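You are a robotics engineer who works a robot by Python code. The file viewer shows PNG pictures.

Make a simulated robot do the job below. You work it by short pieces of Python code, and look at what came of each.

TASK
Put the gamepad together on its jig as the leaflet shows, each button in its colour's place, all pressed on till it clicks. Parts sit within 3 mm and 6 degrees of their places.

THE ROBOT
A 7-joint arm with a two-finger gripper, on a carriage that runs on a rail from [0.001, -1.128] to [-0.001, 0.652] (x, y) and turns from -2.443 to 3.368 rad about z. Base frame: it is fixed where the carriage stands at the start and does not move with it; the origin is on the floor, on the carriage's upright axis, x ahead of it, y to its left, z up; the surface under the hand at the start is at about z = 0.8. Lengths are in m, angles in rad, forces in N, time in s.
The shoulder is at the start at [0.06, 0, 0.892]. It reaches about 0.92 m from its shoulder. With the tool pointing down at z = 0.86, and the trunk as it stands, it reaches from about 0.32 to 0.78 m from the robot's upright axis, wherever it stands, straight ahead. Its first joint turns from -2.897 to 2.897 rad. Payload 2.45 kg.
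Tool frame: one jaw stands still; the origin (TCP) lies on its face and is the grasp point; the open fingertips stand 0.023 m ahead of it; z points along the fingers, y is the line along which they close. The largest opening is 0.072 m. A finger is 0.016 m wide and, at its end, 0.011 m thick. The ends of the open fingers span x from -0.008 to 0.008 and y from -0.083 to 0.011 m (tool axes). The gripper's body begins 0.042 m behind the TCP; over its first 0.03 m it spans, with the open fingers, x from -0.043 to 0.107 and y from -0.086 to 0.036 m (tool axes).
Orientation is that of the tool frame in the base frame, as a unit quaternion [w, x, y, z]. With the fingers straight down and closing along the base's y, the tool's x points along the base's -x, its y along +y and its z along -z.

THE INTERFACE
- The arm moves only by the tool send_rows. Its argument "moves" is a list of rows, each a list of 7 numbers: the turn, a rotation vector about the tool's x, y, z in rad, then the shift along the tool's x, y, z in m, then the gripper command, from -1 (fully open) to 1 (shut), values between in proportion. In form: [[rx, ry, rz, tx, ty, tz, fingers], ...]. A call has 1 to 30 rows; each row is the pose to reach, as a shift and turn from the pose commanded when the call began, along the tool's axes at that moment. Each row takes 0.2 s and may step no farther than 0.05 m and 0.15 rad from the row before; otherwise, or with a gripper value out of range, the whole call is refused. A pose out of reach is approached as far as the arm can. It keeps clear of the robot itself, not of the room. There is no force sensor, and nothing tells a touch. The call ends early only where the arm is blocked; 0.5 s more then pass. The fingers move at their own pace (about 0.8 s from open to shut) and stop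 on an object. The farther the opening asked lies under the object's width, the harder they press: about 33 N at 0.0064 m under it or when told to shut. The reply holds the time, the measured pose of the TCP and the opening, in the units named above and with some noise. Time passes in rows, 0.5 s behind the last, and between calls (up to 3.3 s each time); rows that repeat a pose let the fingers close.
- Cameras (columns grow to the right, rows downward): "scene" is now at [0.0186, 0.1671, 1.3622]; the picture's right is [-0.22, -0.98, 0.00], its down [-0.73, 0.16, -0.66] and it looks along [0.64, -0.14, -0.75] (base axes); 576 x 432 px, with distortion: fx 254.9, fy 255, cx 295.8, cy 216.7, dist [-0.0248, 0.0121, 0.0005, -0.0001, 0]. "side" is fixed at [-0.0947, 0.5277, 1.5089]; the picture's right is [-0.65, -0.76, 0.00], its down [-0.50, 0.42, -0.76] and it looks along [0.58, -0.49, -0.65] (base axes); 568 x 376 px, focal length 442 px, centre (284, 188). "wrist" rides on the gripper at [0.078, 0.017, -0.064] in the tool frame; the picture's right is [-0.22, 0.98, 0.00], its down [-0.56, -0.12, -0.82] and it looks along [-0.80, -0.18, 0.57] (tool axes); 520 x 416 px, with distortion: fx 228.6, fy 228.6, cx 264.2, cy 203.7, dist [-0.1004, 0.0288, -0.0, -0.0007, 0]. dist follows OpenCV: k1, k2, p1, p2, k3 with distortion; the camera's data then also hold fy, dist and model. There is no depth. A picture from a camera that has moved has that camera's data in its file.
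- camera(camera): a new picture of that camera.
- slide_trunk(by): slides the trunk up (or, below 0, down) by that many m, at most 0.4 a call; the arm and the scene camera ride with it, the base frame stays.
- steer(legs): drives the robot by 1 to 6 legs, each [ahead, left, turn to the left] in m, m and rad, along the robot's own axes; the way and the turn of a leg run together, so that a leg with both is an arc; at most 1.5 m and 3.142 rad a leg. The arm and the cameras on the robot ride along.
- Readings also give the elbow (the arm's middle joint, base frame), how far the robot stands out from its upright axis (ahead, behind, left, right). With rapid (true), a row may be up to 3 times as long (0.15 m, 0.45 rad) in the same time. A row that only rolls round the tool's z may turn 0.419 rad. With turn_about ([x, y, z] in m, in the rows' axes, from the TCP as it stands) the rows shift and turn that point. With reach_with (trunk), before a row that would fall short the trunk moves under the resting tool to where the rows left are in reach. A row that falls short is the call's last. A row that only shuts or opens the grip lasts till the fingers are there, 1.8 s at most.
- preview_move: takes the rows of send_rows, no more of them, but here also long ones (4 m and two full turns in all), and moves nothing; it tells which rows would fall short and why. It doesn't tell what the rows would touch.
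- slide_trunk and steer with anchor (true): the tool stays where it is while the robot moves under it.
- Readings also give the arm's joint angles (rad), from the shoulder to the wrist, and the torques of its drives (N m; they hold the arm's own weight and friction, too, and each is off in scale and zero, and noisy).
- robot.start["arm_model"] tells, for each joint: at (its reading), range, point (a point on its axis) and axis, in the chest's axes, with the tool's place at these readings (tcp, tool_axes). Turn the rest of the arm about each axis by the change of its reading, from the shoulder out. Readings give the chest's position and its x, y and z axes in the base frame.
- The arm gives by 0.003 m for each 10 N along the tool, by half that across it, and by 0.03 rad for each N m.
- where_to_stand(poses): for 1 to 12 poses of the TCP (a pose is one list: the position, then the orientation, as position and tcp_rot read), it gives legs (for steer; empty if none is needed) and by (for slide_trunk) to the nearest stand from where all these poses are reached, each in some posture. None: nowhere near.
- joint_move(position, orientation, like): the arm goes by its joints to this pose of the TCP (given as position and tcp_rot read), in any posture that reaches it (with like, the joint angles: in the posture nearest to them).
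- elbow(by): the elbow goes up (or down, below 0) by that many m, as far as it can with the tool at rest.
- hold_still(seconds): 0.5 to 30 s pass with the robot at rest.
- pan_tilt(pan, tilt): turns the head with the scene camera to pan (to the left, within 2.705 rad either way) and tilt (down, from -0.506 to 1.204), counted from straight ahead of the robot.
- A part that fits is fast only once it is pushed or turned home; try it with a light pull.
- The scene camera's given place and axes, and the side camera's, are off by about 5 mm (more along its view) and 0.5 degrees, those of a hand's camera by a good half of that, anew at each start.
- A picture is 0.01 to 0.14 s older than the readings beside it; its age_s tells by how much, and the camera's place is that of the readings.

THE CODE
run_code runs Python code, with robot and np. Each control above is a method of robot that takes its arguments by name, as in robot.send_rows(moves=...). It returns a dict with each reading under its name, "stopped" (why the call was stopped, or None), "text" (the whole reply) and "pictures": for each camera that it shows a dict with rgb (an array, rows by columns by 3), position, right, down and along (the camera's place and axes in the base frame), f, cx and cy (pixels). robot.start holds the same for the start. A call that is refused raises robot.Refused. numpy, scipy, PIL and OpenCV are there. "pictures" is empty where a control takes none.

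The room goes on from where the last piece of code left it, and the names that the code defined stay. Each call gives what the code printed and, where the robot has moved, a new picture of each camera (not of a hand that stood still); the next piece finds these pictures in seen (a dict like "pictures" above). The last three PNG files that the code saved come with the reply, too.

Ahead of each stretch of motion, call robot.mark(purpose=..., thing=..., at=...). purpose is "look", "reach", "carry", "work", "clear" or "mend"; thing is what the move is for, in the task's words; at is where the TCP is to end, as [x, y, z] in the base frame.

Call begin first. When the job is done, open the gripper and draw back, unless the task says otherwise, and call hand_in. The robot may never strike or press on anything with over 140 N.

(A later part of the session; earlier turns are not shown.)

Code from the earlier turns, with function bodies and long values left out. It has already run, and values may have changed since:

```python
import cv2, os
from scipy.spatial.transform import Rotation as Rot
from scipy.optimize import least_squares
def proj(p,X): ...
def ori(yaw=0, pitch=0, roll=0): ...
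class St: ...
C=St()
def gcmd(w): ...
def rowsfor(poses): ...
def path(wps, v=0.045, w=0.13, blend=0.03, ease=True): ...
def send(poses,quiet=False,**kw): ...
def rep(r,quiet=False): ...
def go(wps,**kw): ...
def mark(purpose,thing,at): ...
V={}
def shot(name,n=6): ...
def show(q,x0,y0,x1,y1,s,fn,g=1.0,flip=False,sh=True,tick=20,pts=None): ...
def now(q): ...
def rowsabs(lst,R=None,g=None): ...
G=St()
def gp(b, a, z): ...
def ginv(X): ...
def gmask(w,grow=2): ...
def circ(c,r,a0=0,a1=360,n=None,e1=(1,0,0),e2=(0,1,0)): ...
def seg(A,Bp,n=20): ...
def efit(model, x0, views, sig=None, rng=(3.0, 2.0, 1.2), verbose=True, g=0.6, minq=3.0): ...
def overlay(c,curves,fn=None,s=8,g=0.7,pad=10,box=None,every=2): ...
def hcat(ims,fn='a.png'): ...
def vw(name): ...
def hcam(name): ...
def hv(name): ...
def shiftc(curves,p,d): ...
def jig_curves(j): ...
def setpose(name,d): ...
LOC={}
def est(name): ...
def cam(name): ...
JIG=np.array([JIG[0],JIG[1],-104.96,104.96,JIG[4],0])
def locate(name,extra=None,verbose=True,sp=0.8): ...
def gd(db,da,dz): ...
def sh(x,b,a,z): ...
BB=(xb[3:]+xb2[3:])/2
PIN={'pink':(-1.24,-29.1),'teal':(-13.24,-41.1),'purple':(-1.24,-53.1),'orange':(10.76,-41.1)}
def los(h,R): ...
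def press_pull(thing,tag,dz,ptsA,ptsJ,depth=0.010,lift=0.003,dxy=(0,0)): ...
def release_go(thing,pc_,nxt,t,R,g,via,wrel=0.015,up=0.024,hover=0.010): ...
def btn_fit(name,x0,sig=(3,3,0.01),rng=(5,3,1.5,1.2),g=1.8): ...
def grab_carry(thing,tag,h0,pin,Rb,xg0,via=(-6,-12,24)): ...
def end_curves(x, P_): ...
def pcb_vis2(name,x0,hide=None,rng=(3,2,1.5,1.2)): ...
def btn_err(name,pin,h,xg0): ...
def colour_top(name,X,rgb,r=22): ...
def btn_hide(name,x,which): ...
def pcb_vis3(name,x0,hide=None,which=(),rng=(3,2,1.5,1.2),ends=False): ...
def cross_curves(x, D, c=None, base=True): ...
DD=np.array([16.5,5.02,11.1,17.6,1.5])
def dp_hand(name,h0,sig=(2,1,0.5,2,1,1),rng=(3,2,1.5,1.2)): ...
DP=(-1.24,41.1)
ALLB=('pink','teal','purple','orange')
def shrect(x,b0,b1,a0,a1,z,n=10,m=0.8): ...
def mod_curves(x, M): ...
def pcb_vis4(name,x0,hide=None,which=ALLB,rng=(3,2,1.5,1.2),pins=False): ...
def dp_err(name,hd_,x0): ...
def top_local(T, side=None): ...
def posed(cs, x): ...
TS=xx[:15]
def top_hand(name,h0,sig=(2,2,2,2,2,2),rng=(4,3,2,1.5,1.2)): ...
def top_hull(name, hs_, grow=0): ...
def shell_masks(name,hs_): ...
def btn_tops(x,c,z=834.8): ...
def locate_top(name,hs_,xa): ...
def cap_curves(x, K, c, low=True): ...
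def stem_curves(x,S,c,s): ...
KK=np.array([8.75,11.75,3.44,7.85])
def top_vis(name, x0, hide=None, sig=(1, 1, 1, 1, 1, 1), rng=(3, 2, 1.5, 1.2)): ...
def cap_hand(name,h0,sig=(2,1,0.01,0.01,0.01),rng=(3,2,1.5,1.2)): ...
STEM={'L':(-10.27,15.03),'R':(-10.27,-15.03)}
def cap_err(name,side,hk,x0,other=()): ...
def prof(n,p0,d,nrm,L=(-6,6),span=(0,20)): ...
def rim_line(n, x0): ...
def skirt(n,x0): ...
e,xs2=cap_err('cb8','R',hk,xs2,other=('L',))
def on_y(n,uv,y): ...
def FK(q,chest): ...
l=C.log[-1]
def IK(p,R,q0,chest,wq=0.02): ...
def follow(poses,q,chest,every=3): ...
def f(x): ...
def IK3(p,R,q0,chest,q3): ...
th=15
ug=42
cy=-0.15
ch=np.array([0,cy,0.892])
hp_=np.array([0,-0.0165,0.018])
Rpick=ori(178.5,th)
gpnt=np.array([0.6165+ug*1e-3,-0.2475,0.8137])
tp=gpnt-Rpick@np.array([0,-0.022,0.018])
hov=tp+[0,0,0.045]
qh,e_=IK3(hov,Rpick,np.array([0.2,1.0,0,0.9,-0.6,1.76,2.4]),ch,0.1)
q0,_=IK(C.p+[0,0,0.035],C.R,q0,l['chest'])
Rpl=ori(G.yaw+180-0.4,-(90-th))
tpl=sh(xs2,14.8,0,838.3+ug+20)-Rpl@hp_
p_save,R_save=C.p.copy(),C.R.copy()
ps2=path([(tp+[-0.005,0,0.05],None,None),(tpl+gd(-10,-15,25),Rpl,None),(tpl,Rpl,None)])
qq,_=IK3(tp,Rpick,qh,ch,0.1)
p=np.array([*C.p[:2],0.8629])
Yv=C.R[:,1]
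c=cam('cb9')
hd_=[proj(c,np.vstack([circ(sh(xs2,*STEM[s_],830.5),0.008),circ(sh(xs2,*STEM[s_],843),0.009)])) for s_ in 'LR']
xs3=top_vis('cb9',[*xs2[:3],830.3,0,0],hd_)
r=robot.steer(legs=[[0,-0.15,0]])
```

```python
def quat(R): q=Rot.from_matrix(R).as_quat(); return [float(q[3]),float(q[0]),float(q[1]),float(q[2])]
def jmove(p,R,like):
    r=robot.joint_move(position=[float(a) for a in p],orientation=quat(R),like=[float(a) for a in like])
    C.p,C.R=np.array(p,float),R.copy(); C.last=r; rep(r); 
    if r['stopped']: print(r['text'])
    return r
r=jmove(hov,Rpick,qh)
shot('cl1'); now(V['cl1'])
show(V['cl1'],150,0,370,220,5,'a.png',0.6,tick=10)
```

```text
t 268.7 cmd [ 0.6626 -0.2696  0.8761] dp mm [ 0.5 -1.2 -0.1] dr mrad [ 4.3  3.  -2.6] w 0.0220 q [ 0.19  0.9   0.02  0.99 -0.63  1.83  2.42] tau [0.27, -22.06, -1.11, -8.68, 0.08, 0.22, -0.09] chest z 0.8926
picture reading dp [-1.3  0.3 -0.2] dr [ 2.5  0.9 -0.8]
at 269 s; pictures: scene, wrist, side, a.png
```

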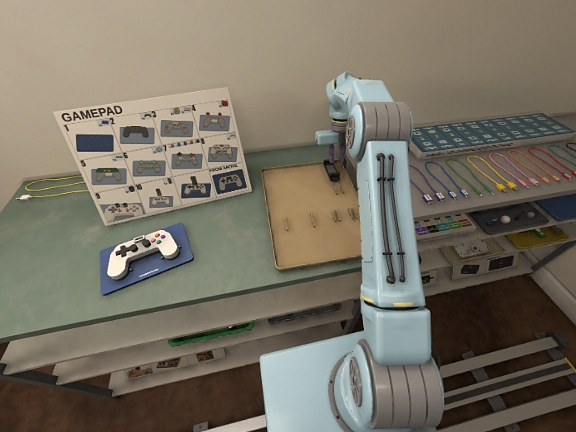

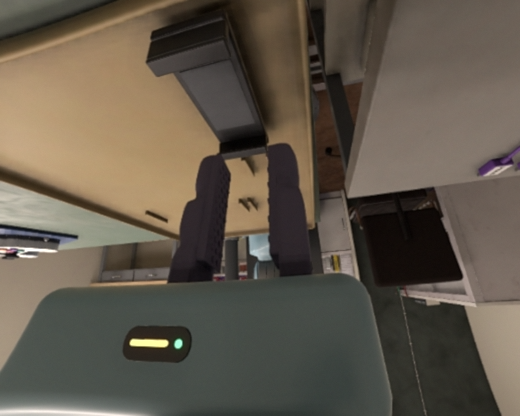

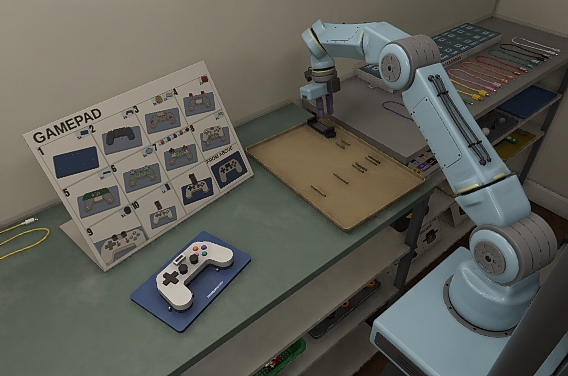

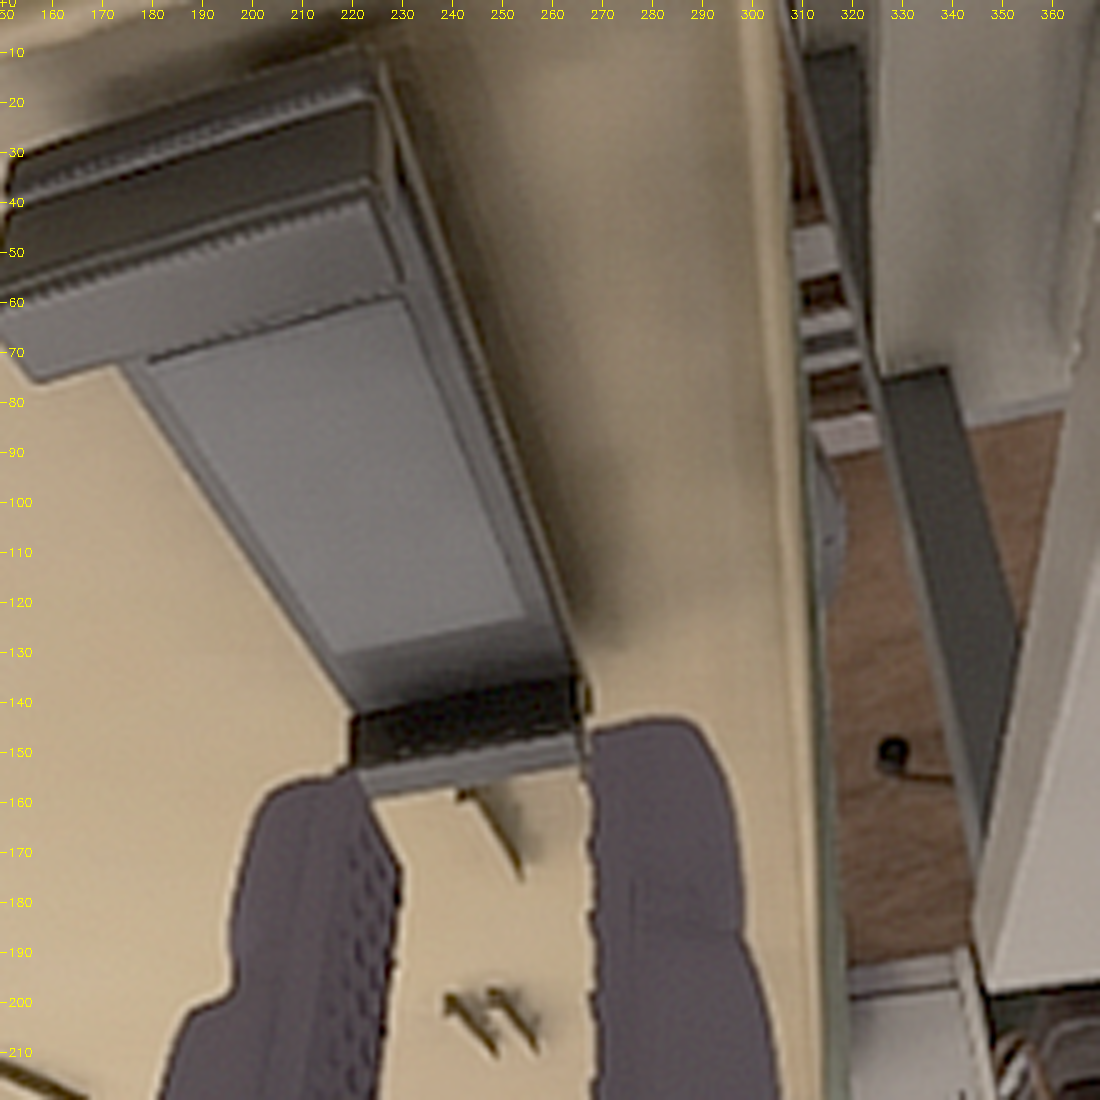

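```python
names='L W T u1 t H hl uT p0 p1 pw ph tl tw wt wb'.split()
K0=dict(L=88,W=17,T=5.5,u1=9.5,t=3,H=12.5,hl=7.5,uT=87.5,p0=26,p1=72,pw=13,ph=0.6,tl=7,tw=9.2,wt=-0.4,wb=-5.2)
OB={'cl1':[('uT,-W,H',(224.5,37)),('uT-hl,-W,H',(230.5,56)),('uT-hl,W,H',(157,76.5)),('L,-W,-T',(224.5,9.5)),('L,W,-T',(151,32)),('p0,-pw,ph',(254.5,123.5)),('p0,pw,ph',(217,130)),
   ('u1+t,-W,0',(264.5,134.5)),('u1+t,W,0',(220,142.5)),('u1+hl,-W,H',(264.5,146.3)),('u1,-W,H',(266,152.5)),('u1,W,H',(224,159.5))],
 'bt1':[('uT-hl,W,H',(249.8,93)),('uT-hl,-W,H',(161.5,107)),('uT,-W,H',(170,124)),('uT,W,H',(253,111)),('p1,pw,ph',(235,53)),('p1,-pw,ph',(167.5,66.5))],
 'pe1':[('uT-hl,W,H',(5.8,234.9)),('0,-W,0',(29.3,204.3)),('0,-W,-T',(30.5,197.3)),('u1,-W,0',(19.5,205.3)),('u1+t,-W,0',(16.5,206)),('u1,-W,H',(17,221.5)),('u1+hl,-W,H',(9.5,222.8)),('0,W,0',(71.3,211)),('0,W,-T',(71.8,206)),('u1,W,0',(63,213.8)),('u1,W,H',(61.8,227.8)),
   ('-tl,-tw,wt',(47.5,204.3)),('0,-tw,wt',(41.5,204.8)),('-tl,-tw,wb',(48.5,198.5)),('-tl,tw,wb',(69.5,203.5)),('-tl,tw,wt',(69,208.7))],
 'bt_1':[('0,-W,-T',(251.5,229.3)),('0,-W,0',(251.3,235.5)),('u1,-W,0',(251,240.5)),('u1,-W,H',(250.5,253.8)),('-tl,-tw,wb',(261,225.5)),('-tl,-tw,wt',(261,230)),('p1,-pw,ph',(253.5,266.5)),('uT,-W,H',(250,278.3))]}
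vs=list(OB); P00={'cl1':[617,-247,816,-1.5],'bt1':[615.5,-237.5,816,0],'pe1':[615.5,-237.5,816,0],'bt_1':[609,-238,816,-0.5]}
def f(x):
    K_=dict(zip(names,x[:16])); r=[(x[:16]-np.array([K0[k] for k in names]))/2.0]
    for i,n in enumerate(vs):
        ps_=x[16+4*i:20+4*i]; P_=posed([np.array([eval(e_,{},K_) for e_,_ in OB[n]],float)],ps_)[0]
        r.append(((proj(cam(n),P_)-np.array([u for _,u in OB[n]]))/0.5).ravel())
    xs_=x[16:].reshape(4,4)
    r.append((xs_[:,2]-xs_[:,2].mean())/0.6); r.append((xs_[1]-xs_[2])/[1,1,1,0.2]); r.append([(xs_[1,3])/0.5,(xs_[3,3]+0.6)/0.5])
    return np.concatenate(r)
s=least_squares(f,np.r_[[K0[k] for k in names],np.concatenate([P00[n] for n in vs])],loss='soft_l1')
sd=np.sqrt(np.diag(np.linalg.inv(s.jac.T@s.jac)))
KC=dict(zip(names,s.x[:16])); print({k:(round(float(v),2),round(float(d_),2)) for (k,v),d_ in zip(KC.items(),sd)}); print(np.round(s.x[16:].reshape(4,4),2)); print(np.round(s.fun[16:]*0.5,1))
```

```text
{'L': (88.88, 0.67), 'W': (16.35, 0.12), 'T': (5.37, 0.36), 'u1': (9.52, 0.41), 't': (3.28, 0.53), 'H': (12.25, 0.25), 'hl': (7.35, 0.21), 'uT': (88.39, 0.61), 'p0': (26.28, 0.72), 'p1': (71.93, 0.61), 'pw': (12.68, 0.16), 'ph': (0.69, 0.46), 'tl': (7.04, 0.4), 'tw': (8.45, 0.18), 'wt': (-1.13, 0.32), 'wb': (-5.5, 0.35)}
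[[ 615.64 -245.82  817.57   -1.69]
 [ 614.44 -237.22  817.81    0.11]
 [ 614.75 -237.56  817.03    0.18]
 [ 606.37 -237.56  817.1    -0.56]]
[-0.6  1.3  0.2  0.   0.  -0.5 -0.1 -0.1  0.6 -0.1  0.2 -0.3 -0.4  0.7  0.4 -0.3 -0.7  0.1  0.2 -0.2  0.9 -0.3 -3.2  0.5 -0.7 -0.5  0.   0.3  0.7
 -0.1  0.1  0.2 -0.2  0.2  0.1 -0.2 -0.4  0.3 -0.2 -0.4 -0.  -0.2  0.5  0.2  0.5  0.  -0.5 -0.2 -0.  -0.4  0.2  1.9  0.5  1.   0.6  0.4 -0.3 -0.1
  0.  -0.5 -0.5  0.2  0.  -0.1  0.1  0.2 -0.2 -0.  -0.2  0.2 -0.2 -0.2 -0.  -0.1  0.1  0.   0.2 -0.1  0.2  0.2  0.2 -0.2 -0.1  2.9  0.2  0.4 -0.3
 -0.2 -0.2  0.2  0.4 -0.2  0.1  0. ]
at 269 s; pictures: none, as the robot has not moved
```

```python
xc=s.x[16:20].copy(); Rpick=ori(180+xc[3],th)
gpnt=posed([np.array([[ug,0,-2.8]])],xc)[0][0]; tp=gpnt-Rpick@np.array([0,-0.0195,0.018])
g44=gcmd(0.043)
send([(C.p+(tp+[0,0,0.014]-C.p)*s_,Rpick,g44) for s_ in(0.2,0.5,0.85,1.0)])
shot('cl2'); now(V['cl2'])
def clip_local(K):
    g=lambda e_:np.array(eval(e_,{},K),float); S=lambda a,b,n:seg(g(a),g(b),n)
    return [S('p0+1,pw,ph','p1-6,pw,ph',24),S('p0+1,-pw,ph','p1-6,-pw,ph',24),S('p0,-pw+1,ph','p0,pw-1,ph',14),
            S('u1+t+4,W,wl','p1-6,W,wl',26),S('u1+t+4,-W,-T','p1,-W,-T',26),
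            S('u1,-W+1.5,H','u1,W-1.5,H',14),S('u1+hl,-W+1.5,H-0.3','u1+hl,W-1.5,H-0.3',14),S('u1+t,-W+1.5,0','u1+t,W-1.5,0',14),S('u1+t,W,1.5','u1+t,W,H-3',6),
            S('uT-hl,-W+1.5,H','uT-hl,W-1.5,H',24),S('uT-hl+1,W,H','uT-1,W,H',6)]
KC['wl']=-0.4
c=cam('cl2')
xc2=efit(lambda x,vi:posed(clip_local(KC),x),xc,[vw('cl2')],sig=[2,2,1,1],rng=(5,3,2,1.5,1.2),g=1.0,minq=1.0)
overlay(c,posed(clip_local(KC),xc2),'a.png',s=6,pad=15,every=1,g=0.6)
```

```text
t 270.0 cmd [ 0.6617 -0.2667  0.8462] dp mm [-1.2 -1.2  0.2] dr mrad [4.3 3.  0.6] w 0.0429 q [ 0.2   0.92  0.04  1.04 -0.6   1.74  2.48] tau [0.71, -22.59, -0.45, -8.03, 0.13, 0.15, -0.07] chest z 0.8928
picture reading dp [-1.3 -1.5  1.5] dr [4.1 1.1 1.4]
fit [ 615.72 -246.78  816.91   -0.72] +- [0.22 0.17 0.18 0.16] n 161 med 0.32
at 270 s; pictures: scene, wrist, side, a.png
```

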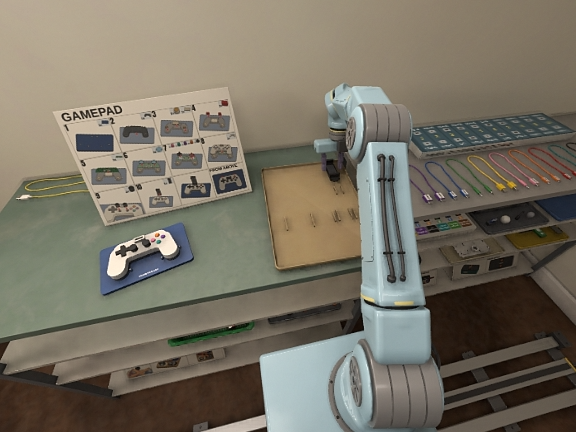

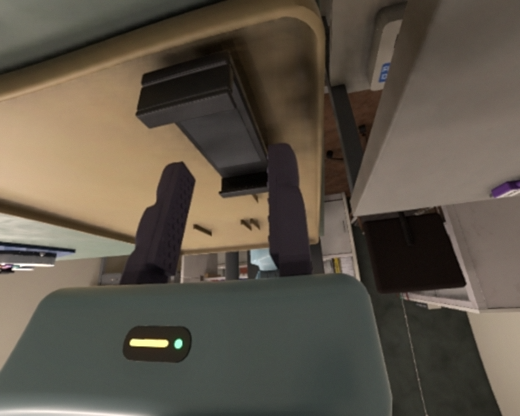

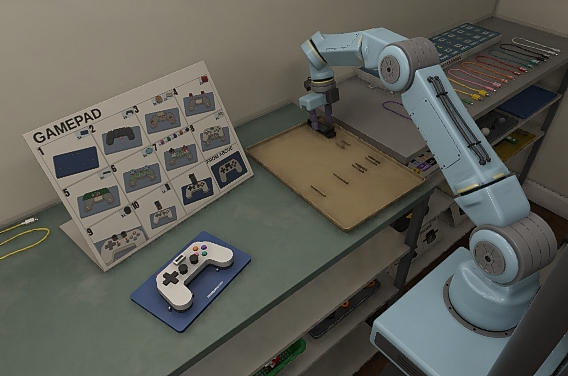

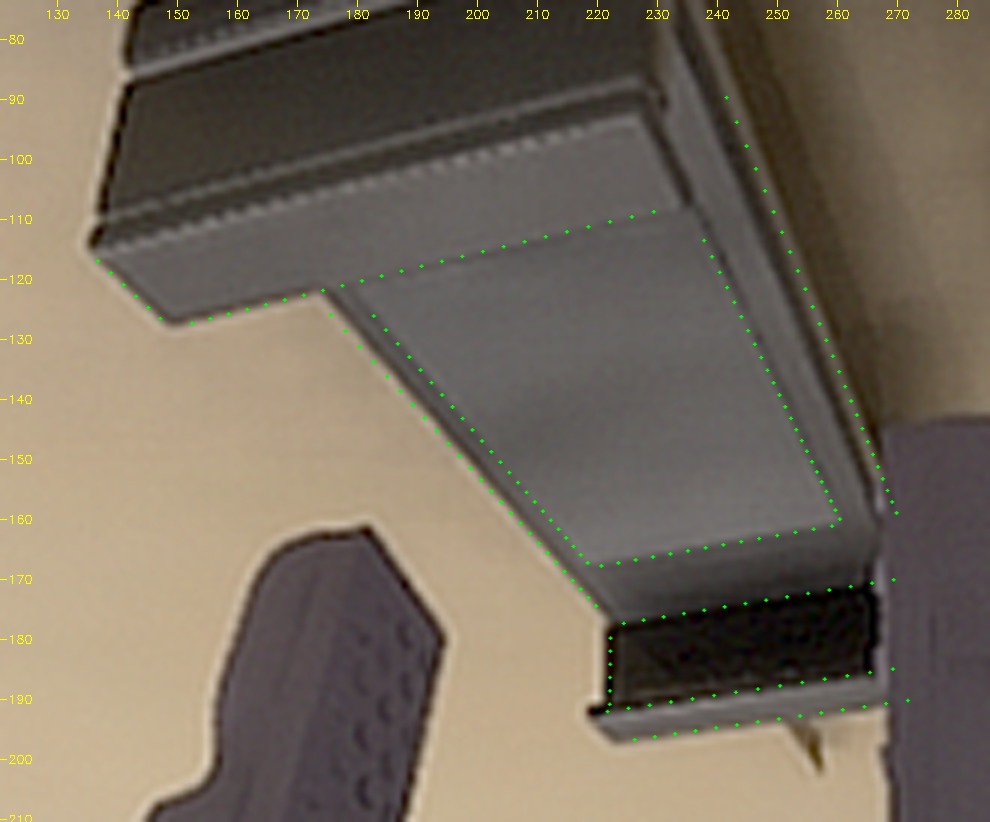

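```python
Rpick=ori(180-1.2,th)
gpnt=posed([np.array([[ug,0,-2.8]])],xc2)[0][0]+[0,0.0002,0]; tp=gpnt-Rpick@np.array([0,-0.0176,0.018])
send(rowsabs([tp+[0,0,0.007],tp+[0,0,0.002],tp,[*tp,gcmd(0.035)],[*tp,gcmd(0.024)],[*tp,gcmd(0.024)]],R=Rpick))
shot('cl3'); now(V['cl3'])
def hand_pose(name,xw):
    # world pose (mm, yaw) -> pose in the hand frame as 4x4 (mm)
    p,R=est(name); Rh=(R*[-1,1,-1]).T; M=np.eye(4); M[:3,:3]=Rh@Rot.from_euler('z',xw[3],degrees=True).as_matrix(); M[:3,3]=Rh@(np.array(xw[:3])-p*1e3); return M
def pert(M,d):
    # d: shift (mm) and turn (deg) in the clip's own axes, about the grip point
    D=np.eye(4); D[:3,:3]=Rot.from_rotvec(np.radians(d[3:6])).as_matrix(); g=np.array([ug,0,-2.8]); D[:3,3]=g-D[:3,:3]@g+d[:3]; return M@D
def inhand(cs,M): return [(k@M[:3,:3].T+M[:3,3])*1e-3 for k in cs]
M0=hand_pose('cl3',[xc2[0],xc2[1]-0.7,xc2[2],-1.2]); hc=hcam('cl3')
d=efit(lambda x,vi:inhand(clip_local(KC),pert(M0,x)),np.zeros(6),[hv('cl3')],sig=[2,2,1,1,0.5,1],rng=(5,3,2,1.5,1.2),g=1.0,minq=1.0)
M1=pert(M0,d); print(np.round(M1,3), 'grip point',M1@[ug,0,-2.8,1])
overlay(hc,inhand(clip_local(KC),M1),'a.png',s=6,pad=30,every=1,g=0.6)
```

```text
t 271.9 cmd [ 0.662  -0.2648  0.8315] dp mm [-0.6  0.7  0. ] dr mrad [3.6 1.  2.3] w 0.0326 q [ 0.2   0.93  0.04  1.07 -0.58  1.69  2.5 ] tau [0.68, -22.24, -0.57, -8.21, 0.05, 0.22, -0.15] chest z 0.8928
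picture reading dp [-1.8  0.6 -0.6] dr [ 4.7 -1.8  1.5]
fit [ 0.9   0.36  0.18 -0.14 -0.58 -0.06] +- [0.29 0.13 0.17 0.3  0.1  0.17] n 116 med 0.17
[[ -0.963  -0.004   0.268  39.68 ]
 [  0.002  -1.     -0.006 -16.447]
 [  0.268  -0.005   0.963 -25.789]
 [  0.      0.      0.      1.   ]] grip point [ -1.5336 -16.3311 -17.2295   1.    ]
at 272 s; pictures: scene, wrist, side, a.png
```

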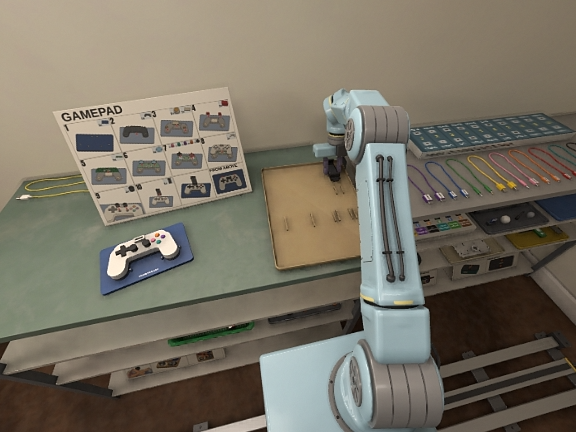

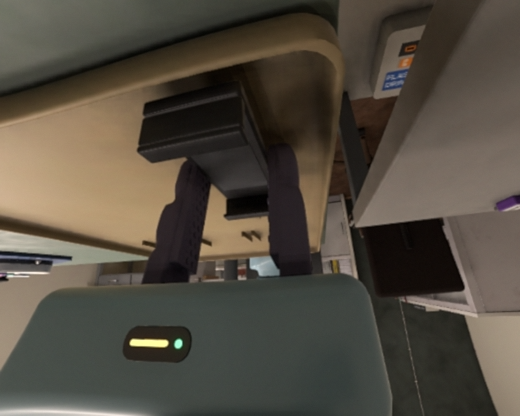

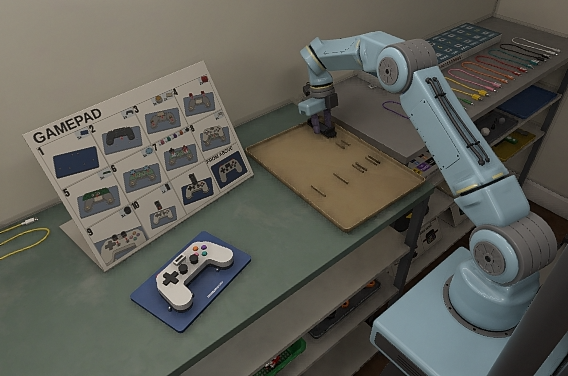

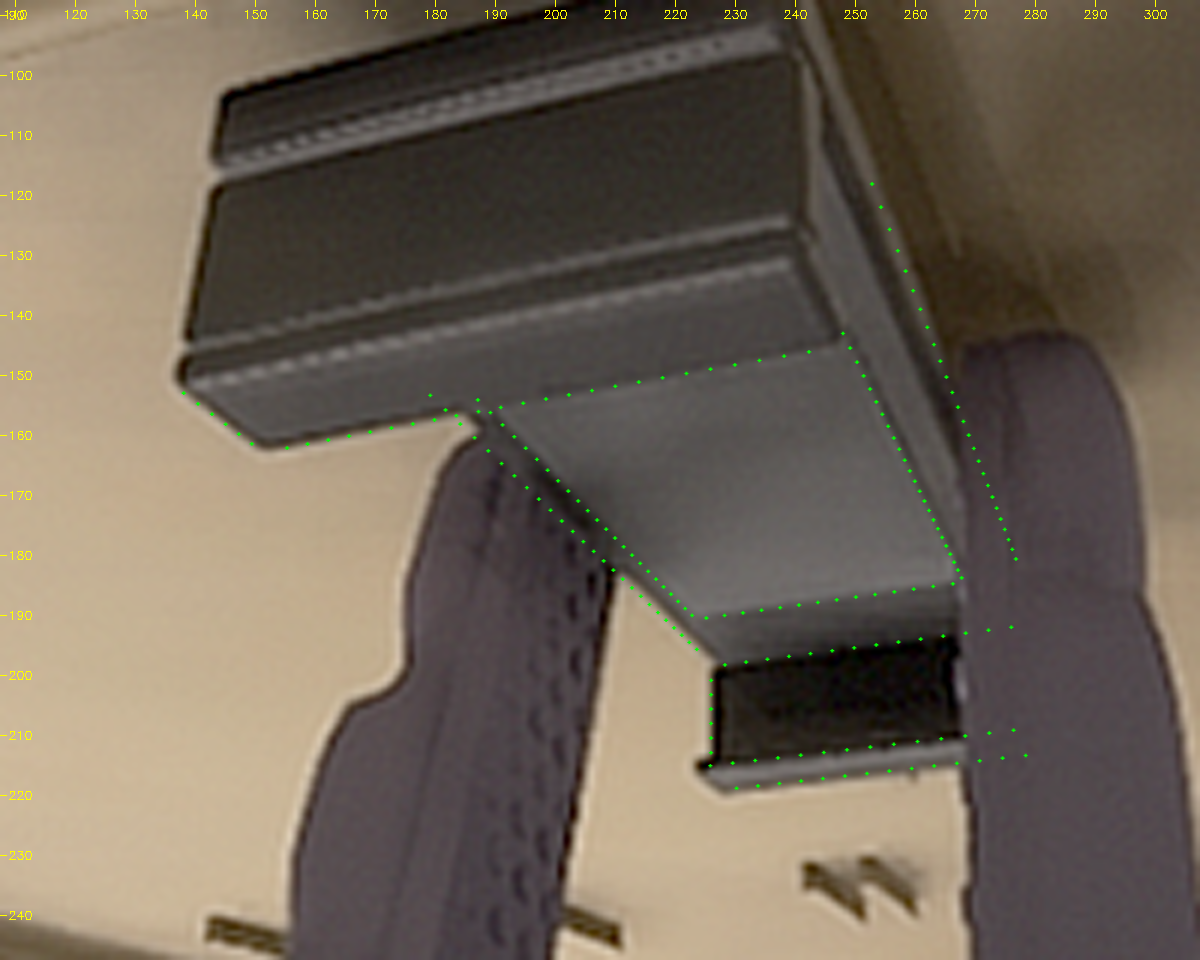

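```python
WT=-3.1
def clip_target(xs_,dz,db=0,da=0):
    yw=np.radians(G.yaw+xs_[2]); b_=np.array([np.cos(yw),np.sin(yw),0]); a_=np.array([-np.sin(yw),np.cos(yw),0]); T_=np.eye(4)
    T_[:3,:3]=np.c_[[0,0,1],a_,-b_]; T_[:3,3]=sh(xs_,TS[9]+db,da,xs_[3]+TS[14]+dz)*1e3-T_[:3,:3]@[0,0,WT]; return T_
def tool_for(T_,M):
    Hh=T_@np.linalg.inv(M); return Hh[:3,3]*1e-3,Hh[:3,:3]*[-1,1,-1]
def clip_world(p,R,M):
    Hh=np.eye(4); Hh[:3,:3]=R*[-1,1,-1]; Hh[:3,3]=p*1e3; return Hh@M
xs3=np.array([-0.4,-0.3,0.2,830.4,0,0]); ch=C.log[-1]['chest']
pA=C.p+[-0.006,0,0.055]; qA,_=IK(pA,C.R,C.log[-1]['q'],ch)
pB,RB=tool_for(clip_target(xs3,7+25),M1)
for q3 in(-0.3,0,0.3):
    qB,e_=IK3(pB,RB,np.array([-0.84,0.51,0,2.0,-2.5,1.2,-0.7]),ch,q3); print(q3,np.round(qB,2),e_)
qB,e_=IK3(pB,RB,np.array([-0.84,0.51,0,2.0,-2.5,1.2,-0.7]),ch,0.0)
for s_ in np.linspace(0,1,11):
    p_,R_,pts=FK(qA+(qB-qA)*s_,ch); W_=clip_world(p_,R_,M1); ends=[(W_@[u,0,0,1])[:3] for u in(-7,88)]
    body=np.array([p_+R_@[x,y,z] for x in(-0.043,0.107) for y in(-0.086,0.036) for z in(-0.042,-0.072)])
    print('%.1f'%s_,'tcp',np.round(p_,3),'tool z',np.round(R_[:,2],2),'tongue',np.round(ends[0]),'top',np.round(ends[1]),'body min z %.3f max x %.3f'%(body[:,2].min(),body[:,0].max()))
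```

```text
-0.3 [-1.26  0.59 -0.3   1.98 -2.4   0.91 -0.63] 3.0917149799026413e-15
0 [-1.03  0.58  0.    1.98 -2.44  1.07 -0.79] 1.8719070987567314e-15
0.3 [-0.81  0.59  0.3   1.98 -2.5   1.22 -0.94] 2.4496464581299083e-15
0.0 tcp [ 0.656 -0.265  0.886] tool z [-0.26  0.01 -0.97] tongue [ 604. -247.  872.] top [ 699. -249.  873.] body min z 0.899 max x 0.780
0.1 tcp [ 0.653 -0.229  0.881] tool z [-0.26 -0.24 -0.93] tongue [ 599. -243.  870.] top [ 681. -195.  862.] body min z 0.876 max x 0.778
0.2 tcp [ 0.652 -0.192  0.882] tool z [-0.19 -0.46 -0.87] tongue [ 612. -233.  880.] top [ 656. -152.  857.] body min z 0.861 max x 0.743
0.3 tcp [ 0.654 -0.151  0.888] tool z [-0.05 -0.64 -0.77] tongue [ 641. -205.  898.] top [ 632. -119.  860.] body min z 0.849 max x 0.697
0.4 tcp [ 0.655 -0.102  0.898] tool z [ 0.15 -0.74 -0.66] tongue [ 674. -152.  917.] top [616. -91. 873.] body min z 0.842 max x 0.703
0.5 tcp [ 0.654 -0.045  0.909] tool z [ 0.38 -0.75 -0.54] tongue [698. -74. 929.] top [610. -59. 895.] body min z 0.852 max x 0.688
0.6 tcp [0.644 0.021 0.918] tool z [ 0.6  -0.67 -0.43] tongue [699.  21. 931.] top [611. -13. 921.] body min z 0.880 max x 0.661
0.7 tcp [0.623 0.093 0.925] tool z [ 0.79 -0.5  -0.35] tongue [674. 119. 923.] top [610.  53. 947.] body min z 0.899 max x 0.644
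0.8 tcp [0.587 0.167 0.927] tool z [ 0.92 -0.27 -0.29] tongue [622. 206. 905.] top [593. 138. 964.] body min z 0.887 max x 0.585
0.9 tcp [0.535 0.238 0.924] tool z [ 0.97 -0.01 -0.26] tongue [553. 273. 884.] top [549. 232. 969.] body min z 0.882 max x 0.529
1.0 tcp [0.466 0.299 0.916] tool z [ 0.93  0.27 -0.27] tongue [475. 318. 863.] top [475. 318. 958.] body min z 0.885 max x 0.465
at 272 s; pictures: none, as the robot has not moved
```

```python
def leaf_gap(X):
    # distance in front of the leaflet's face (m); large when beside it
    x0=0.625+(0.027-X[1])*0.127; g_=(x0+(X[2]-0.8)*np.tan(np.radians(30))-X[0])*0.86
    return g_ if X[1]>0.0 else np.hypot(max(g_,0),0.0-X[1])
def carry_path(n):
    out=[]; q=qA.copy(); ss=np.linspace(0,1,60)
    for s_ in ss:
        w=qA[4:]+(qB[4:]-qA[4:])*s_; w[1]-=0.62*np.sin(np.pi*s_)
        pd=pA+(pB-pA)*s_+np.array([-0.015,0,0.045])*np.sin(np.pi*s_)
        f=lambda x:FK(np.r_[x[0],x[1],0.02,x[2],w],ch)[0]-pd
        x=least_squares(f,q[[0,1,3]],method='lm').x; q=np.r_[x[0],x[1],0.02,x[2],w]; p_,R_,_=FK(q,ch); out.append((pd,R_,q))
    # take out the model's small error at both ends
    d0=Rot.from_matrix(C.R@out[0][1].T).as_rotvec(); d1=Rot.from_matrix(RB@out[-1][1].T).as_rotvec()
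    out=[(p_,Rot.from_rotvec(d0*(1-s_)+d1*s_).as_matrix()@R_,q) for (p_,R_,q),s_ in zip(out,ss)]
    return out
cp_=carry_path(0)
rot=sum(Rot.from_matrix(cp_[i][1].T@cp_[i+1][1]).magnitude() for i in range(59)); print('total turn',rot)
for p_,R_,q in cp_[::6]+[cp_[-1]]:
    W_=clip_world(p_,R_,M1); ends=[(W_@[u,v,0,1])[:3]*1e-3 for u in(-7,88) for v in(-17,17)]
    body=np.array([p_+R_@[x,y,z] for x in(-0.043,0.107) for y in(-0.086,0.036) for z in(-0.042,-0.072)])
    print(np.round(p_,3),np.round(q,2),'clip min z %.3f body min z %.3f leaflet gap %.3f'%(min(e_[2] for e_ in ends),body[:,2].min(),min(leaf_gap(X) for X in list(body)+ends)))
pH,RH=tool_for(clip_target(xs3,7+8),M1)
wps=[(pA*0.5+C.p*0.5+[0.002,0,0],None,None)]+[(p_,R_,None) for p_,R_,q in cp_[::4]]+[(pB,RB,None),(pH,RH,None)]
ps3=path(wps,v=0.04,w=0.13,blend=0.01); print(len(ps3))
r=robot.preview_move(moves=rowsfor(ps3)); print(r['text'])
```

```text
total turn 6.282855245844956
[ 0.656 -0.265  0.886] [ 0.18  0.86  0.02  1.03 -0.64  1.83  2.43] clip min z 0.872 body min z 0.899 leaflet gap 0.181
[ 0.632 -0.207  0.904] [ 0.01  0.7   0.02  1.32 -0.82  1.55  2.1 ] clip min z 0.882 body min z 0.895 leaflet gap 0.068
[ 0.608 -0.15   0.919] [-0.16  0.56  0.02  1.58 -1.01  1.3   1.78] clip min z 0.890 body min z 0.891 leaflet gap 0.054
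[ 0.586 -0.093  0.932] [-0.31  0.44  0.02  1.8  -1.19  1.09  1.45] clip min z 0.902 body min z 0.894 leaflet gap 0.120
[ 0.564 -0.036  0.941] [-0.43  0.36  0.02  1.94 -1.37  0.92  1.12] clip min z 0.912 body min z 0.893 leaflet gap 0.100
[0.544 0.022 0.946] [-0.55  0.32  0.02  2.03 -1.56  0.82  0.79] clip min z 0.926 body min z 0.906 leaflet gap 0.098
[0.526 0.079 0.947] [-0.66  0.32  0.02  2.07 -1.74  0.78  0.46] clip min z 0.934 body min z 0.933 leaflet gap 0.111
[0.509 0.136 0.943] [-0.76  0.35  0.02  2.08 -1.92  0.8   0.14] clip min z 0.914 body min z 0.923 leaflet gap 0.123
[0.493 0.194 0.935] [-0.87  0.41  0.02  2.06 -2.1   0.86 -0.19] clip min z 0.892 body min z 0.904 leaflet gap 0.132
[0.478 0.251 0.925] [-0.96  0.49  0.02  2.03 -2.29  0.97 -0.52] clip min z 0.874 body min z 0.891 leaflet gap 0.131
[0.466 0.299 0.916] [-1.02  0.57  0.02  1.98 -2.44  1.07 -0.79] clip min z 0.863 body min z 0.885 leaflet gap 0.126
52
Traceback (most recent call last):
  File "code198", line 25, in <module>
    r=robot.preview_move(moves=rowsfor(ps3)); print(r['text'])
Refused: the rows must be a list of 1 to 30 entries
at 272 s; pictures: none, as the robot has not moved
```

```python
for q3 in(0,0.3,0.6,0.9):
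    qq,e_=IK3(pB,RB,np.array([-0.84,0.51,0,2.0,1.3,-1.2,2.9]),ch,q3); qh_,_=IK3(*tool_for(clip_target(xs3,0),M1),qq,ch,q3); print(q3,np.round(qq,2),np.round(qh_,2),'elbow',np.round(FK(qh_,ch)[2][4],2))
qB,e_=IK3(pB,RB,np.array([-0.84,0.51,0,2.0,1.3,-1.2,2.9]),ch,0.5)
def carry_path():
    out=[]; q=qA.copy(); ss=np.linspace(0,1,61)
    for s_ in ss:
        w=qA[4:]+(qB[4:]-qA[4:])*s_; q3=qA[2]+(qB[2]-qA[2])*s_
        pd=pA+(pB-pA)*s_+np.array([-0.01,0,0.03])*np.sin(np.pi*s_)
        f=lambda x:FK(np.r_[x[0],x[1],q3,x[2],w],ch)[0]-pd
        x=least_squares(f,q[[0,1,3]],method='lm').x; q=np.r_[x[0],x[1],q3,x[2],w]; p_,R_,_=FK(q,ch); out.append((pd,R_,q))
    d0=Rot.from_matrix(C.R@out[0][1].T).as_rotvec(); d1=Rot.from_matrix(RB@out[-1][1].T).as_rotvec()
    return [(p_,Rot.from_rotvec(d0*(1-s_)+d1*s_).as_matrix()@R_,q) for (p_,R_,q),s_ in zip(out,ss)]
cp_=carry_path()
print('total turn',sum(Rot.from_matrix(cp_[i][1].T@cp_[i+1][1]).magnitude() for i in range(60)))
def report(L):
    for p_,R_,q in L:
        W_=clip_world(p_,R_,M1); ends=[(W_@[u,v,0,1])[:3]*1e-3 for u in(-7,88) for v in(-17,17)]
        body=np.array([p_+R_@[x,y,z] for x in(-0.043,0.107) for y in(-0.086,0.036) for z in(-0.042,-0.072)])
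        print(np.round(p_,3),np.round(q,2),'tool z',np.round(R_[:,2],2),'clip min z %.3f body min z %.3f leaflet gap %.3f'%(min(e_[2] for e_ in ends),body[:,2].min(),min(leaf_gap(X) for X in list(body)+ends)))
report(cp_[::6])
wps=[(pA*0.5+C.p*0.5+[0.002,0,0],None,None)]+[(p_,R_,None) for p_,R_,q in cp_[::4]]+[(pH,RH,None)]
ps3=path(wps,v=0.04,w=0.13,blend=0.01); print(len(ps3))
r=robot.preview_move(moves=rowsfor(ps3[:30])); print(r['text'])
```

```text
0 [-1.04  0.58  0.    1.98  1.28 -1.07  2.92] [-1.04  0.64  0.    1.99  1.25 -1.12  3.02] elbow [0.24 0.16 1.12]
0.3 [-0.81  0.59  0.3   1.98  1.31 -1.22  2.87] [-0.81  0.66  0.3   1.99  1.28 -1.28  2.96] elbow [0.27 0.14 1.12]
0.6 [-0.59  0.66  0.6   1.98  1.34 -1.39  2.82] [-0.6   0.73  0.6   1.99  1.31 -1.46  2.9 ] elbow [0.31 0.12 1.11]
0.9 [-0.4   0.77  0.9   1.98  1.36 -1.6   2.77] [-0.4   0.85  0.9   1.99  1.34 -1.69  2.83] elbow [0.35 0.1  1.09]
total turn 1.7076178984545614
[ 0.656 -0.265  0.886] [ 0.2   0.86  0.04  1.03 -0.64  1.83  2.43] tool z [-0.26  0.01 -0.97] clip min z 0.872 body min z 0.899 leaflet gap 0.181
[ 0.634 -0.208  0.899] [ 0.16  0.7   0.08  1.3  -0.44  1.51  2.47] tool z [-0.13  0.06 -0.99] clip min z 0.877 body min z 0.925 leaflet gap 0.111
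[ 0.612 -0.152  0.91 ] [ 0.14  0.56  0.13  1.54 -0.25  1.2   2.51] tool z [ 0.04  0.14 -0.99] clip min z 0.879 body min z 0.944 leaflet gap 0.060
[ 0.591 -0.096  0.919] [ 0.1   0.44  0.18  1.74 -0.05  0.88  2.55] tool z [ 0.21  0.21 -0.96] clip min z 0.881 body min z 0.944 leaflet gap 0.075
[ 0.571 -0.039  0.927] [0.04 0.35 0.22 1.91 0.15 0.56 2.59] tool z [ 0.37  0.27 -0.89] clip min z 0.882 body min z 0.941 leaflet gap 0.094
[0.551 0.017 0.931] [-0.05  0.29  0.27  2.04  0.34  0.25  2.63] tool z [ 0.51  0.31 -0.8 ] clip min z 0.882 body min z 0.935 leaflet gap 0.110
[0.533 0.073 0.932] [-0.15  0.28  0.32  2.13  0.54 -0.07  2.68] tool z [ 0.62  0.34 -0.7 ] clip min z 0.880 body min z 0.928 leaflet gap 0.126
[0.515 0.13  0.931] [-0.28  0.32  0.36  2.17  0.74 -0.38  2.72] tool z [ 0.72  0.36 -0.59] clip min z 0.877 body min z 0.919 leaflet gap 0.127
[0.498 0.186 0.927] [-0.41  0.39  0.41  2.16  0.94 -0.7   2.76] tool z [ 0.8   0.36 -0.49] clip min z 0.873 body min z 0.909 leaflet gap 0.127
[0.482 0.242 0.922] [-0.54  0.5   0.45  2.1   1.13 -1.02  2.8 ] tool z [ 0.87  0.33 -0.38] clip min z 0.868 body min z 0.897 leaflet gap 0.127
[0.466 0.299 0.916] [-0.66  0.63  0.5   1.98  1.33 -1.33  2.84] tool z [ 0.93  0.27 -0.27] clip min z 0.863 body min z 0.885 leaflet gap 0.126
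19
every row is in reach
at 272 s; pictures: scene, wrist, side
```

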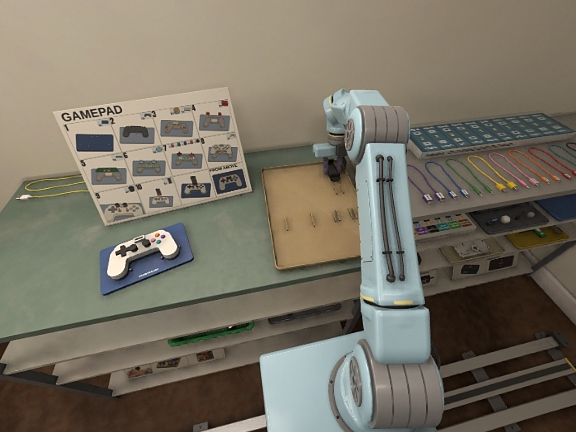

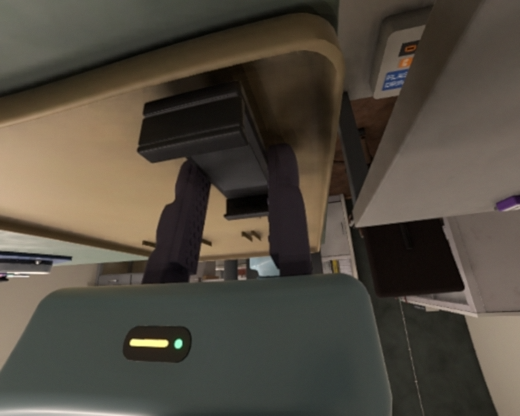

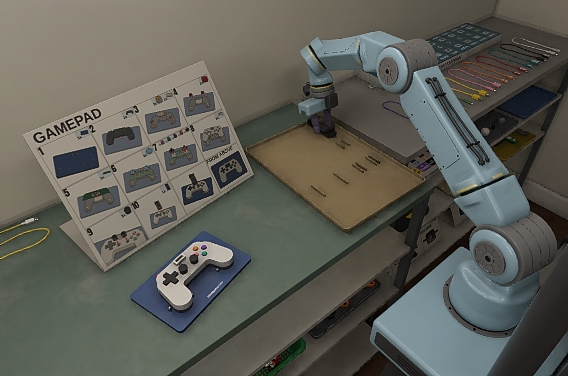

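```python
ext=[(pH-[0,0,dz*1e-3],RH,C.g) for dz in(5,10,15,21,28)]
r=robot.preview_move(moves=rowsfor(ps3+ext)); print(r['text'])
assert 'every row is in reach' in r['text']
mark('carry','phone clip',tool_for(clip_target(xs3,0),M1)[0])
pH,RH=tool_for(clip_target(xs3,7+12),M1)
wps=[(pA*0.5+C.p*0.5+[0.002,0,0],None,None)]+[(p_,R_,None) for p_,R_,q in cp_[::4]]+[(pH,RH,None)]
ps3=path(wps,v=0.035,w=0.11,blend=0.01)
r=send(ps3); print(r['text'])
shot('cl4'); now(V['cl4'])
show(V['cl4'],100,60,420,290,4,'a.png',0.7,tick=20)
```

```text
every row is in reach
t 276.6 cmd [0.466  0.2987 0.9025] dp mm [-0.7  1.   0.3] dr mrad [-1.9 -2.   0.5] w 0.0326 q [-0.79  0.62  0.33  1.98  1.3  -1.26  2.9 ] tau [1.25, -17.6, 1.19, -6.42, -0.44, -0.79, 0.09] chest z 0.893
t: 276.6
position: [0.4653, 0.2997, 0.9028]
tcp_rot: [-0.083, 0.788, 0.113, 0.6]
grip_width: 0.0326
joint angles: [-0.791, 0.623, 0.326, 1.979, 1.302, -1.257, 2.896]
joint torques: [1.25, -17.6, 1.19, -6.42, -0.44, -0.79, 0.09]
elbow: [0.2362, 0.0445, 1.2034]
joints allow a turn about the tool's z of: [0.175, -6.283]
trunk travel left (down, up): [-0.375, 0.215]
robot x, y, heading: [-0.0034, -0.148, -0.001]
stands out: [0.492, 0.228, 1.012, 1.188]
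chest position: [0.0005, -0.1495, 0.893]
chest axes: [[1.0, 0.0014, 0.0], [-0.0014, 1.0, 0.0], [0.0, 0.0, 1.0]]
head pan, tilt: [-0.218, 0.852]
picture reading dp [-0.3  0.7  0.5] dr [-2.8 -1.4  1.6]
at 277 s; pictures: scene, wrist, side, a.png
```

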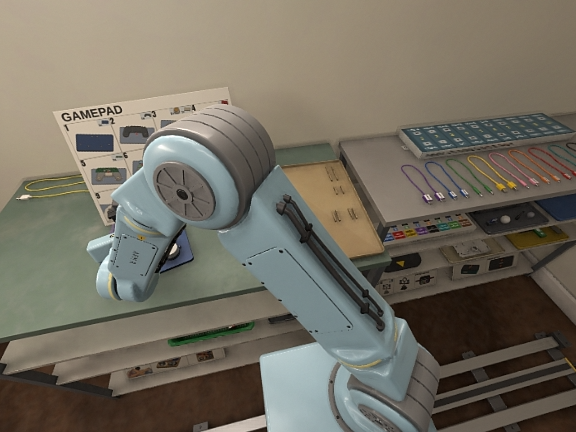

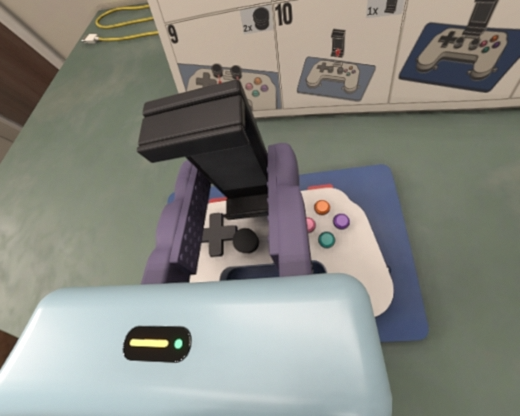

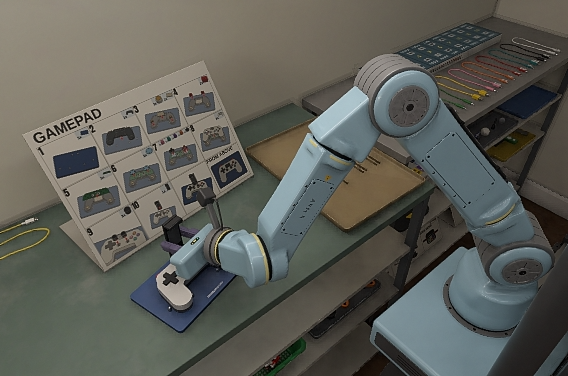

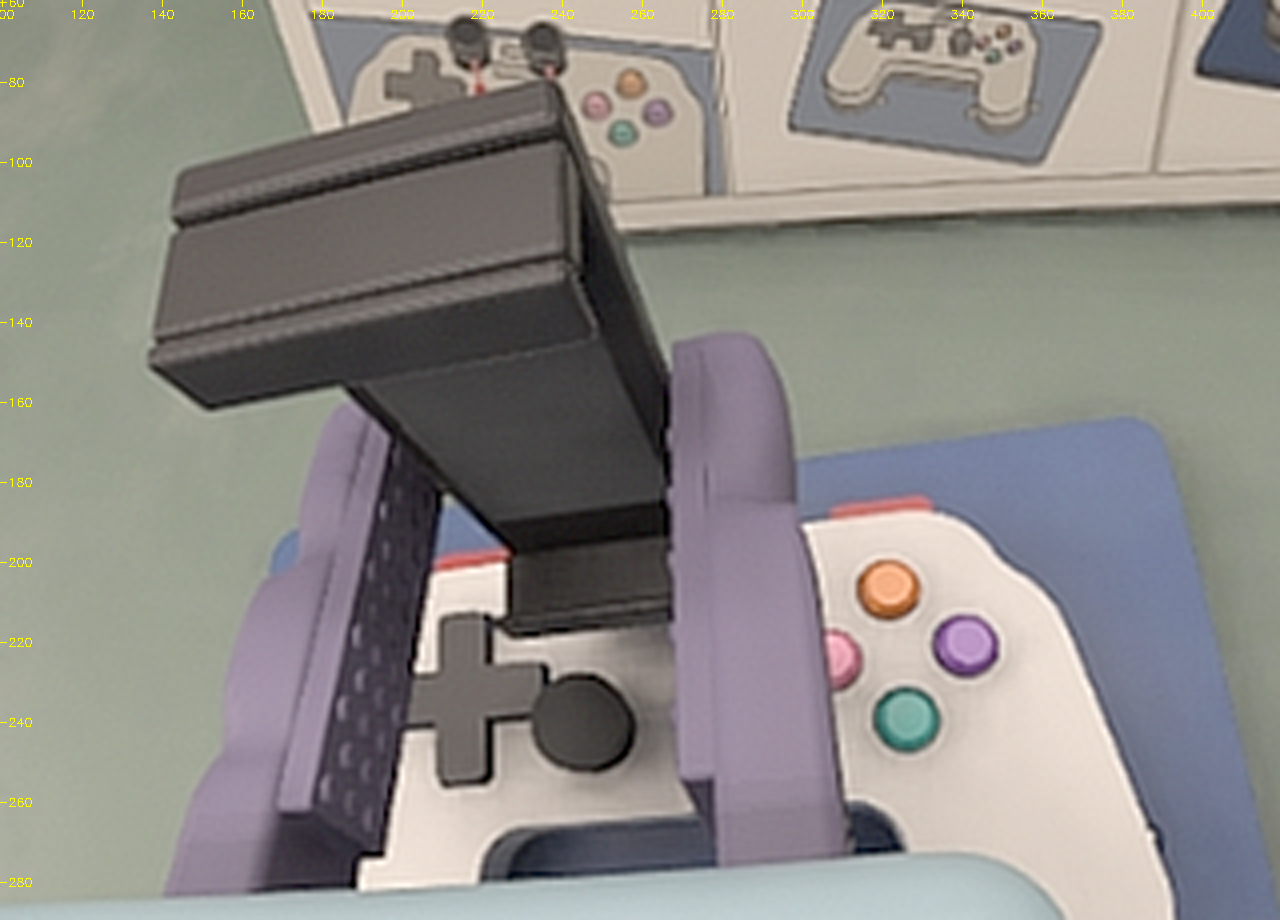

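```python
hc=hcam('cl4')
def clip_hull(M):
    P_=np.array([[u,v,w] for u in(0,89) for v in(-17,17) for w in(-6,0)]+[[u,v,w] for u in(9.5,17,81,88) for v in(-17,17) for w in(0,12.5)])
    return [proj(hc,inhand([P_[i]],M)[0]) for i in (slice(0,8),slice(8,16),slice(16,24))]
def pad_all(x,c):
    o=gp(x[0],x[1],0)*1e3; L=top_local(TS); cs=posed(L[18:23],[o[0],o[1],x[3],G.yaw+x[2]])
    cs+=[circ(sh(x,*PIN[k],x[3]+4.5),BB[4]*1e-3,0,350,24) for k in ALLB]+[circ(sh(x,*PIN[k],x[3]),TS[0]*1e-3,0,350,24) for k in ALLB]
    cs+=cross_curves([*(sh(x,*DP,x[3]-7.4)*1e3),G.yaw+x[2]],DD,None)
    cs+=[circ(sh(x,*STEM['L'],x[3]+0.8+KK[1]),KK[0]*1e-3,0,354,40)]
    return cs
def pad_locate(name,M,x0):
    m=gmask(V[name]['w'],2).astype(np.uint8)
    cv2.fillPoly(m,[np.array([(265,140),(298,140),(304,190),(316,275),(268,275)]),np.array([(180,160),(212,180),(197,275),(140,285)])],1)
    for h_ in clip_hull(M): cv2.fillConvexPoly(m,cv2.convexHull(np.round(h_).astype(np.int32)),1)
    m=cv2.dilate(m,np.ones((3,3)))>0
    LOC.pop(name,None); p=est(name)[0]; c=cam(name)
    x=efit(lambda x,vi:shiftc(jig_curves(JIG)+pad_all(np.r_[x[6:10],0,0],c),p,x[:6]),np.r_[np.zeros(6),x0[:4]],[(c,m)],sig=[1.5,1.5,1.5,3,3,3,0.6,0.6,0.4,0.2],rng=(4,3,2,1.5,1.2),g=1.3,minq=2.0)
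    setpose(name,x[:6]); return np.r_[x[6:10],0,0]
def clip_err(name,M,xs_):
    p,R=est(name); W_=clip_world(p,R,M); tip=ginv((W_@[-KC['tl'],0,WT,1])[:3]*1e-3); slot=ginv(sh(xs_,TS[9],0,xs_[3]+TS[14]))
    dR=np.degrees(Rot.from_matrix(W_[:3,:3]@clip_target(xs_,0)[:3,:3].T).as_rotvec()); dRg=ginv(gp(0,0,0)+dR*1e-3)
    print('tongue tip - slot mouth',np.round(tip-slot,2),'turn about b,a,z',np.round(dRg,2),'cmd err',np.round(ginv(p)-ginv(V[name]['cp']),2)); return tip-slot,dR
xs4=pad_locate('cl4',M1,xs3)
d=efit(lambda x,vi:inhand(clip_local(KC),pert(M1,x)),np.zeros(6),[hv('cl4')],sig=[1,1,1,1,1,1],rng=(2,1.5,1.2),g=1.0,minq=1.0)
e,dR=clip_err('cl4',M1,xs4); clip_err('cl4',pert(M1,d),xs4)
overlay(cam('cl4'),pad_all(xs4,None),'a.png',s=6,box=(195,170,400,290),every=1,g=0.7)
hcat([overlay(hc if n=='cl4' else hcam(n),inhand(clip_local(KC),M1),None,s=5,box=(130,75,280,225),every=1,g=0.6) for n in('cl3','cl4')],'b.png')
```

```text
fit [ -0.97   0.75   0.04   1.12   1.57  -0.27  -0.28  -0.25   0.23 830.38] +- [0.34 0.31 0.22 2.35 2.45 1.87 0.23 0.17 0.14 0.18] n 294 med 0.14
fit [ 0.84 -0.35  0.43  0.63  0.09 -0.37] +- [0.22 0.09 0.12 0.33 0.09 0.16] n 108 med 0.12
tongue tip - slot mouth [-0.99  1.35 12.23] turn about b,a,z [-0.05  0.03  0.  ] cmd err [-0.84  1.44  0.27]
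tongue tip - slot mouth [-1.5   1.32 13.07] turn about b,a,z [0.32 0.12 0.64] cmd err [-0.84  1.44  0.27]
at 277 s; pictures: a.png, b.png
```

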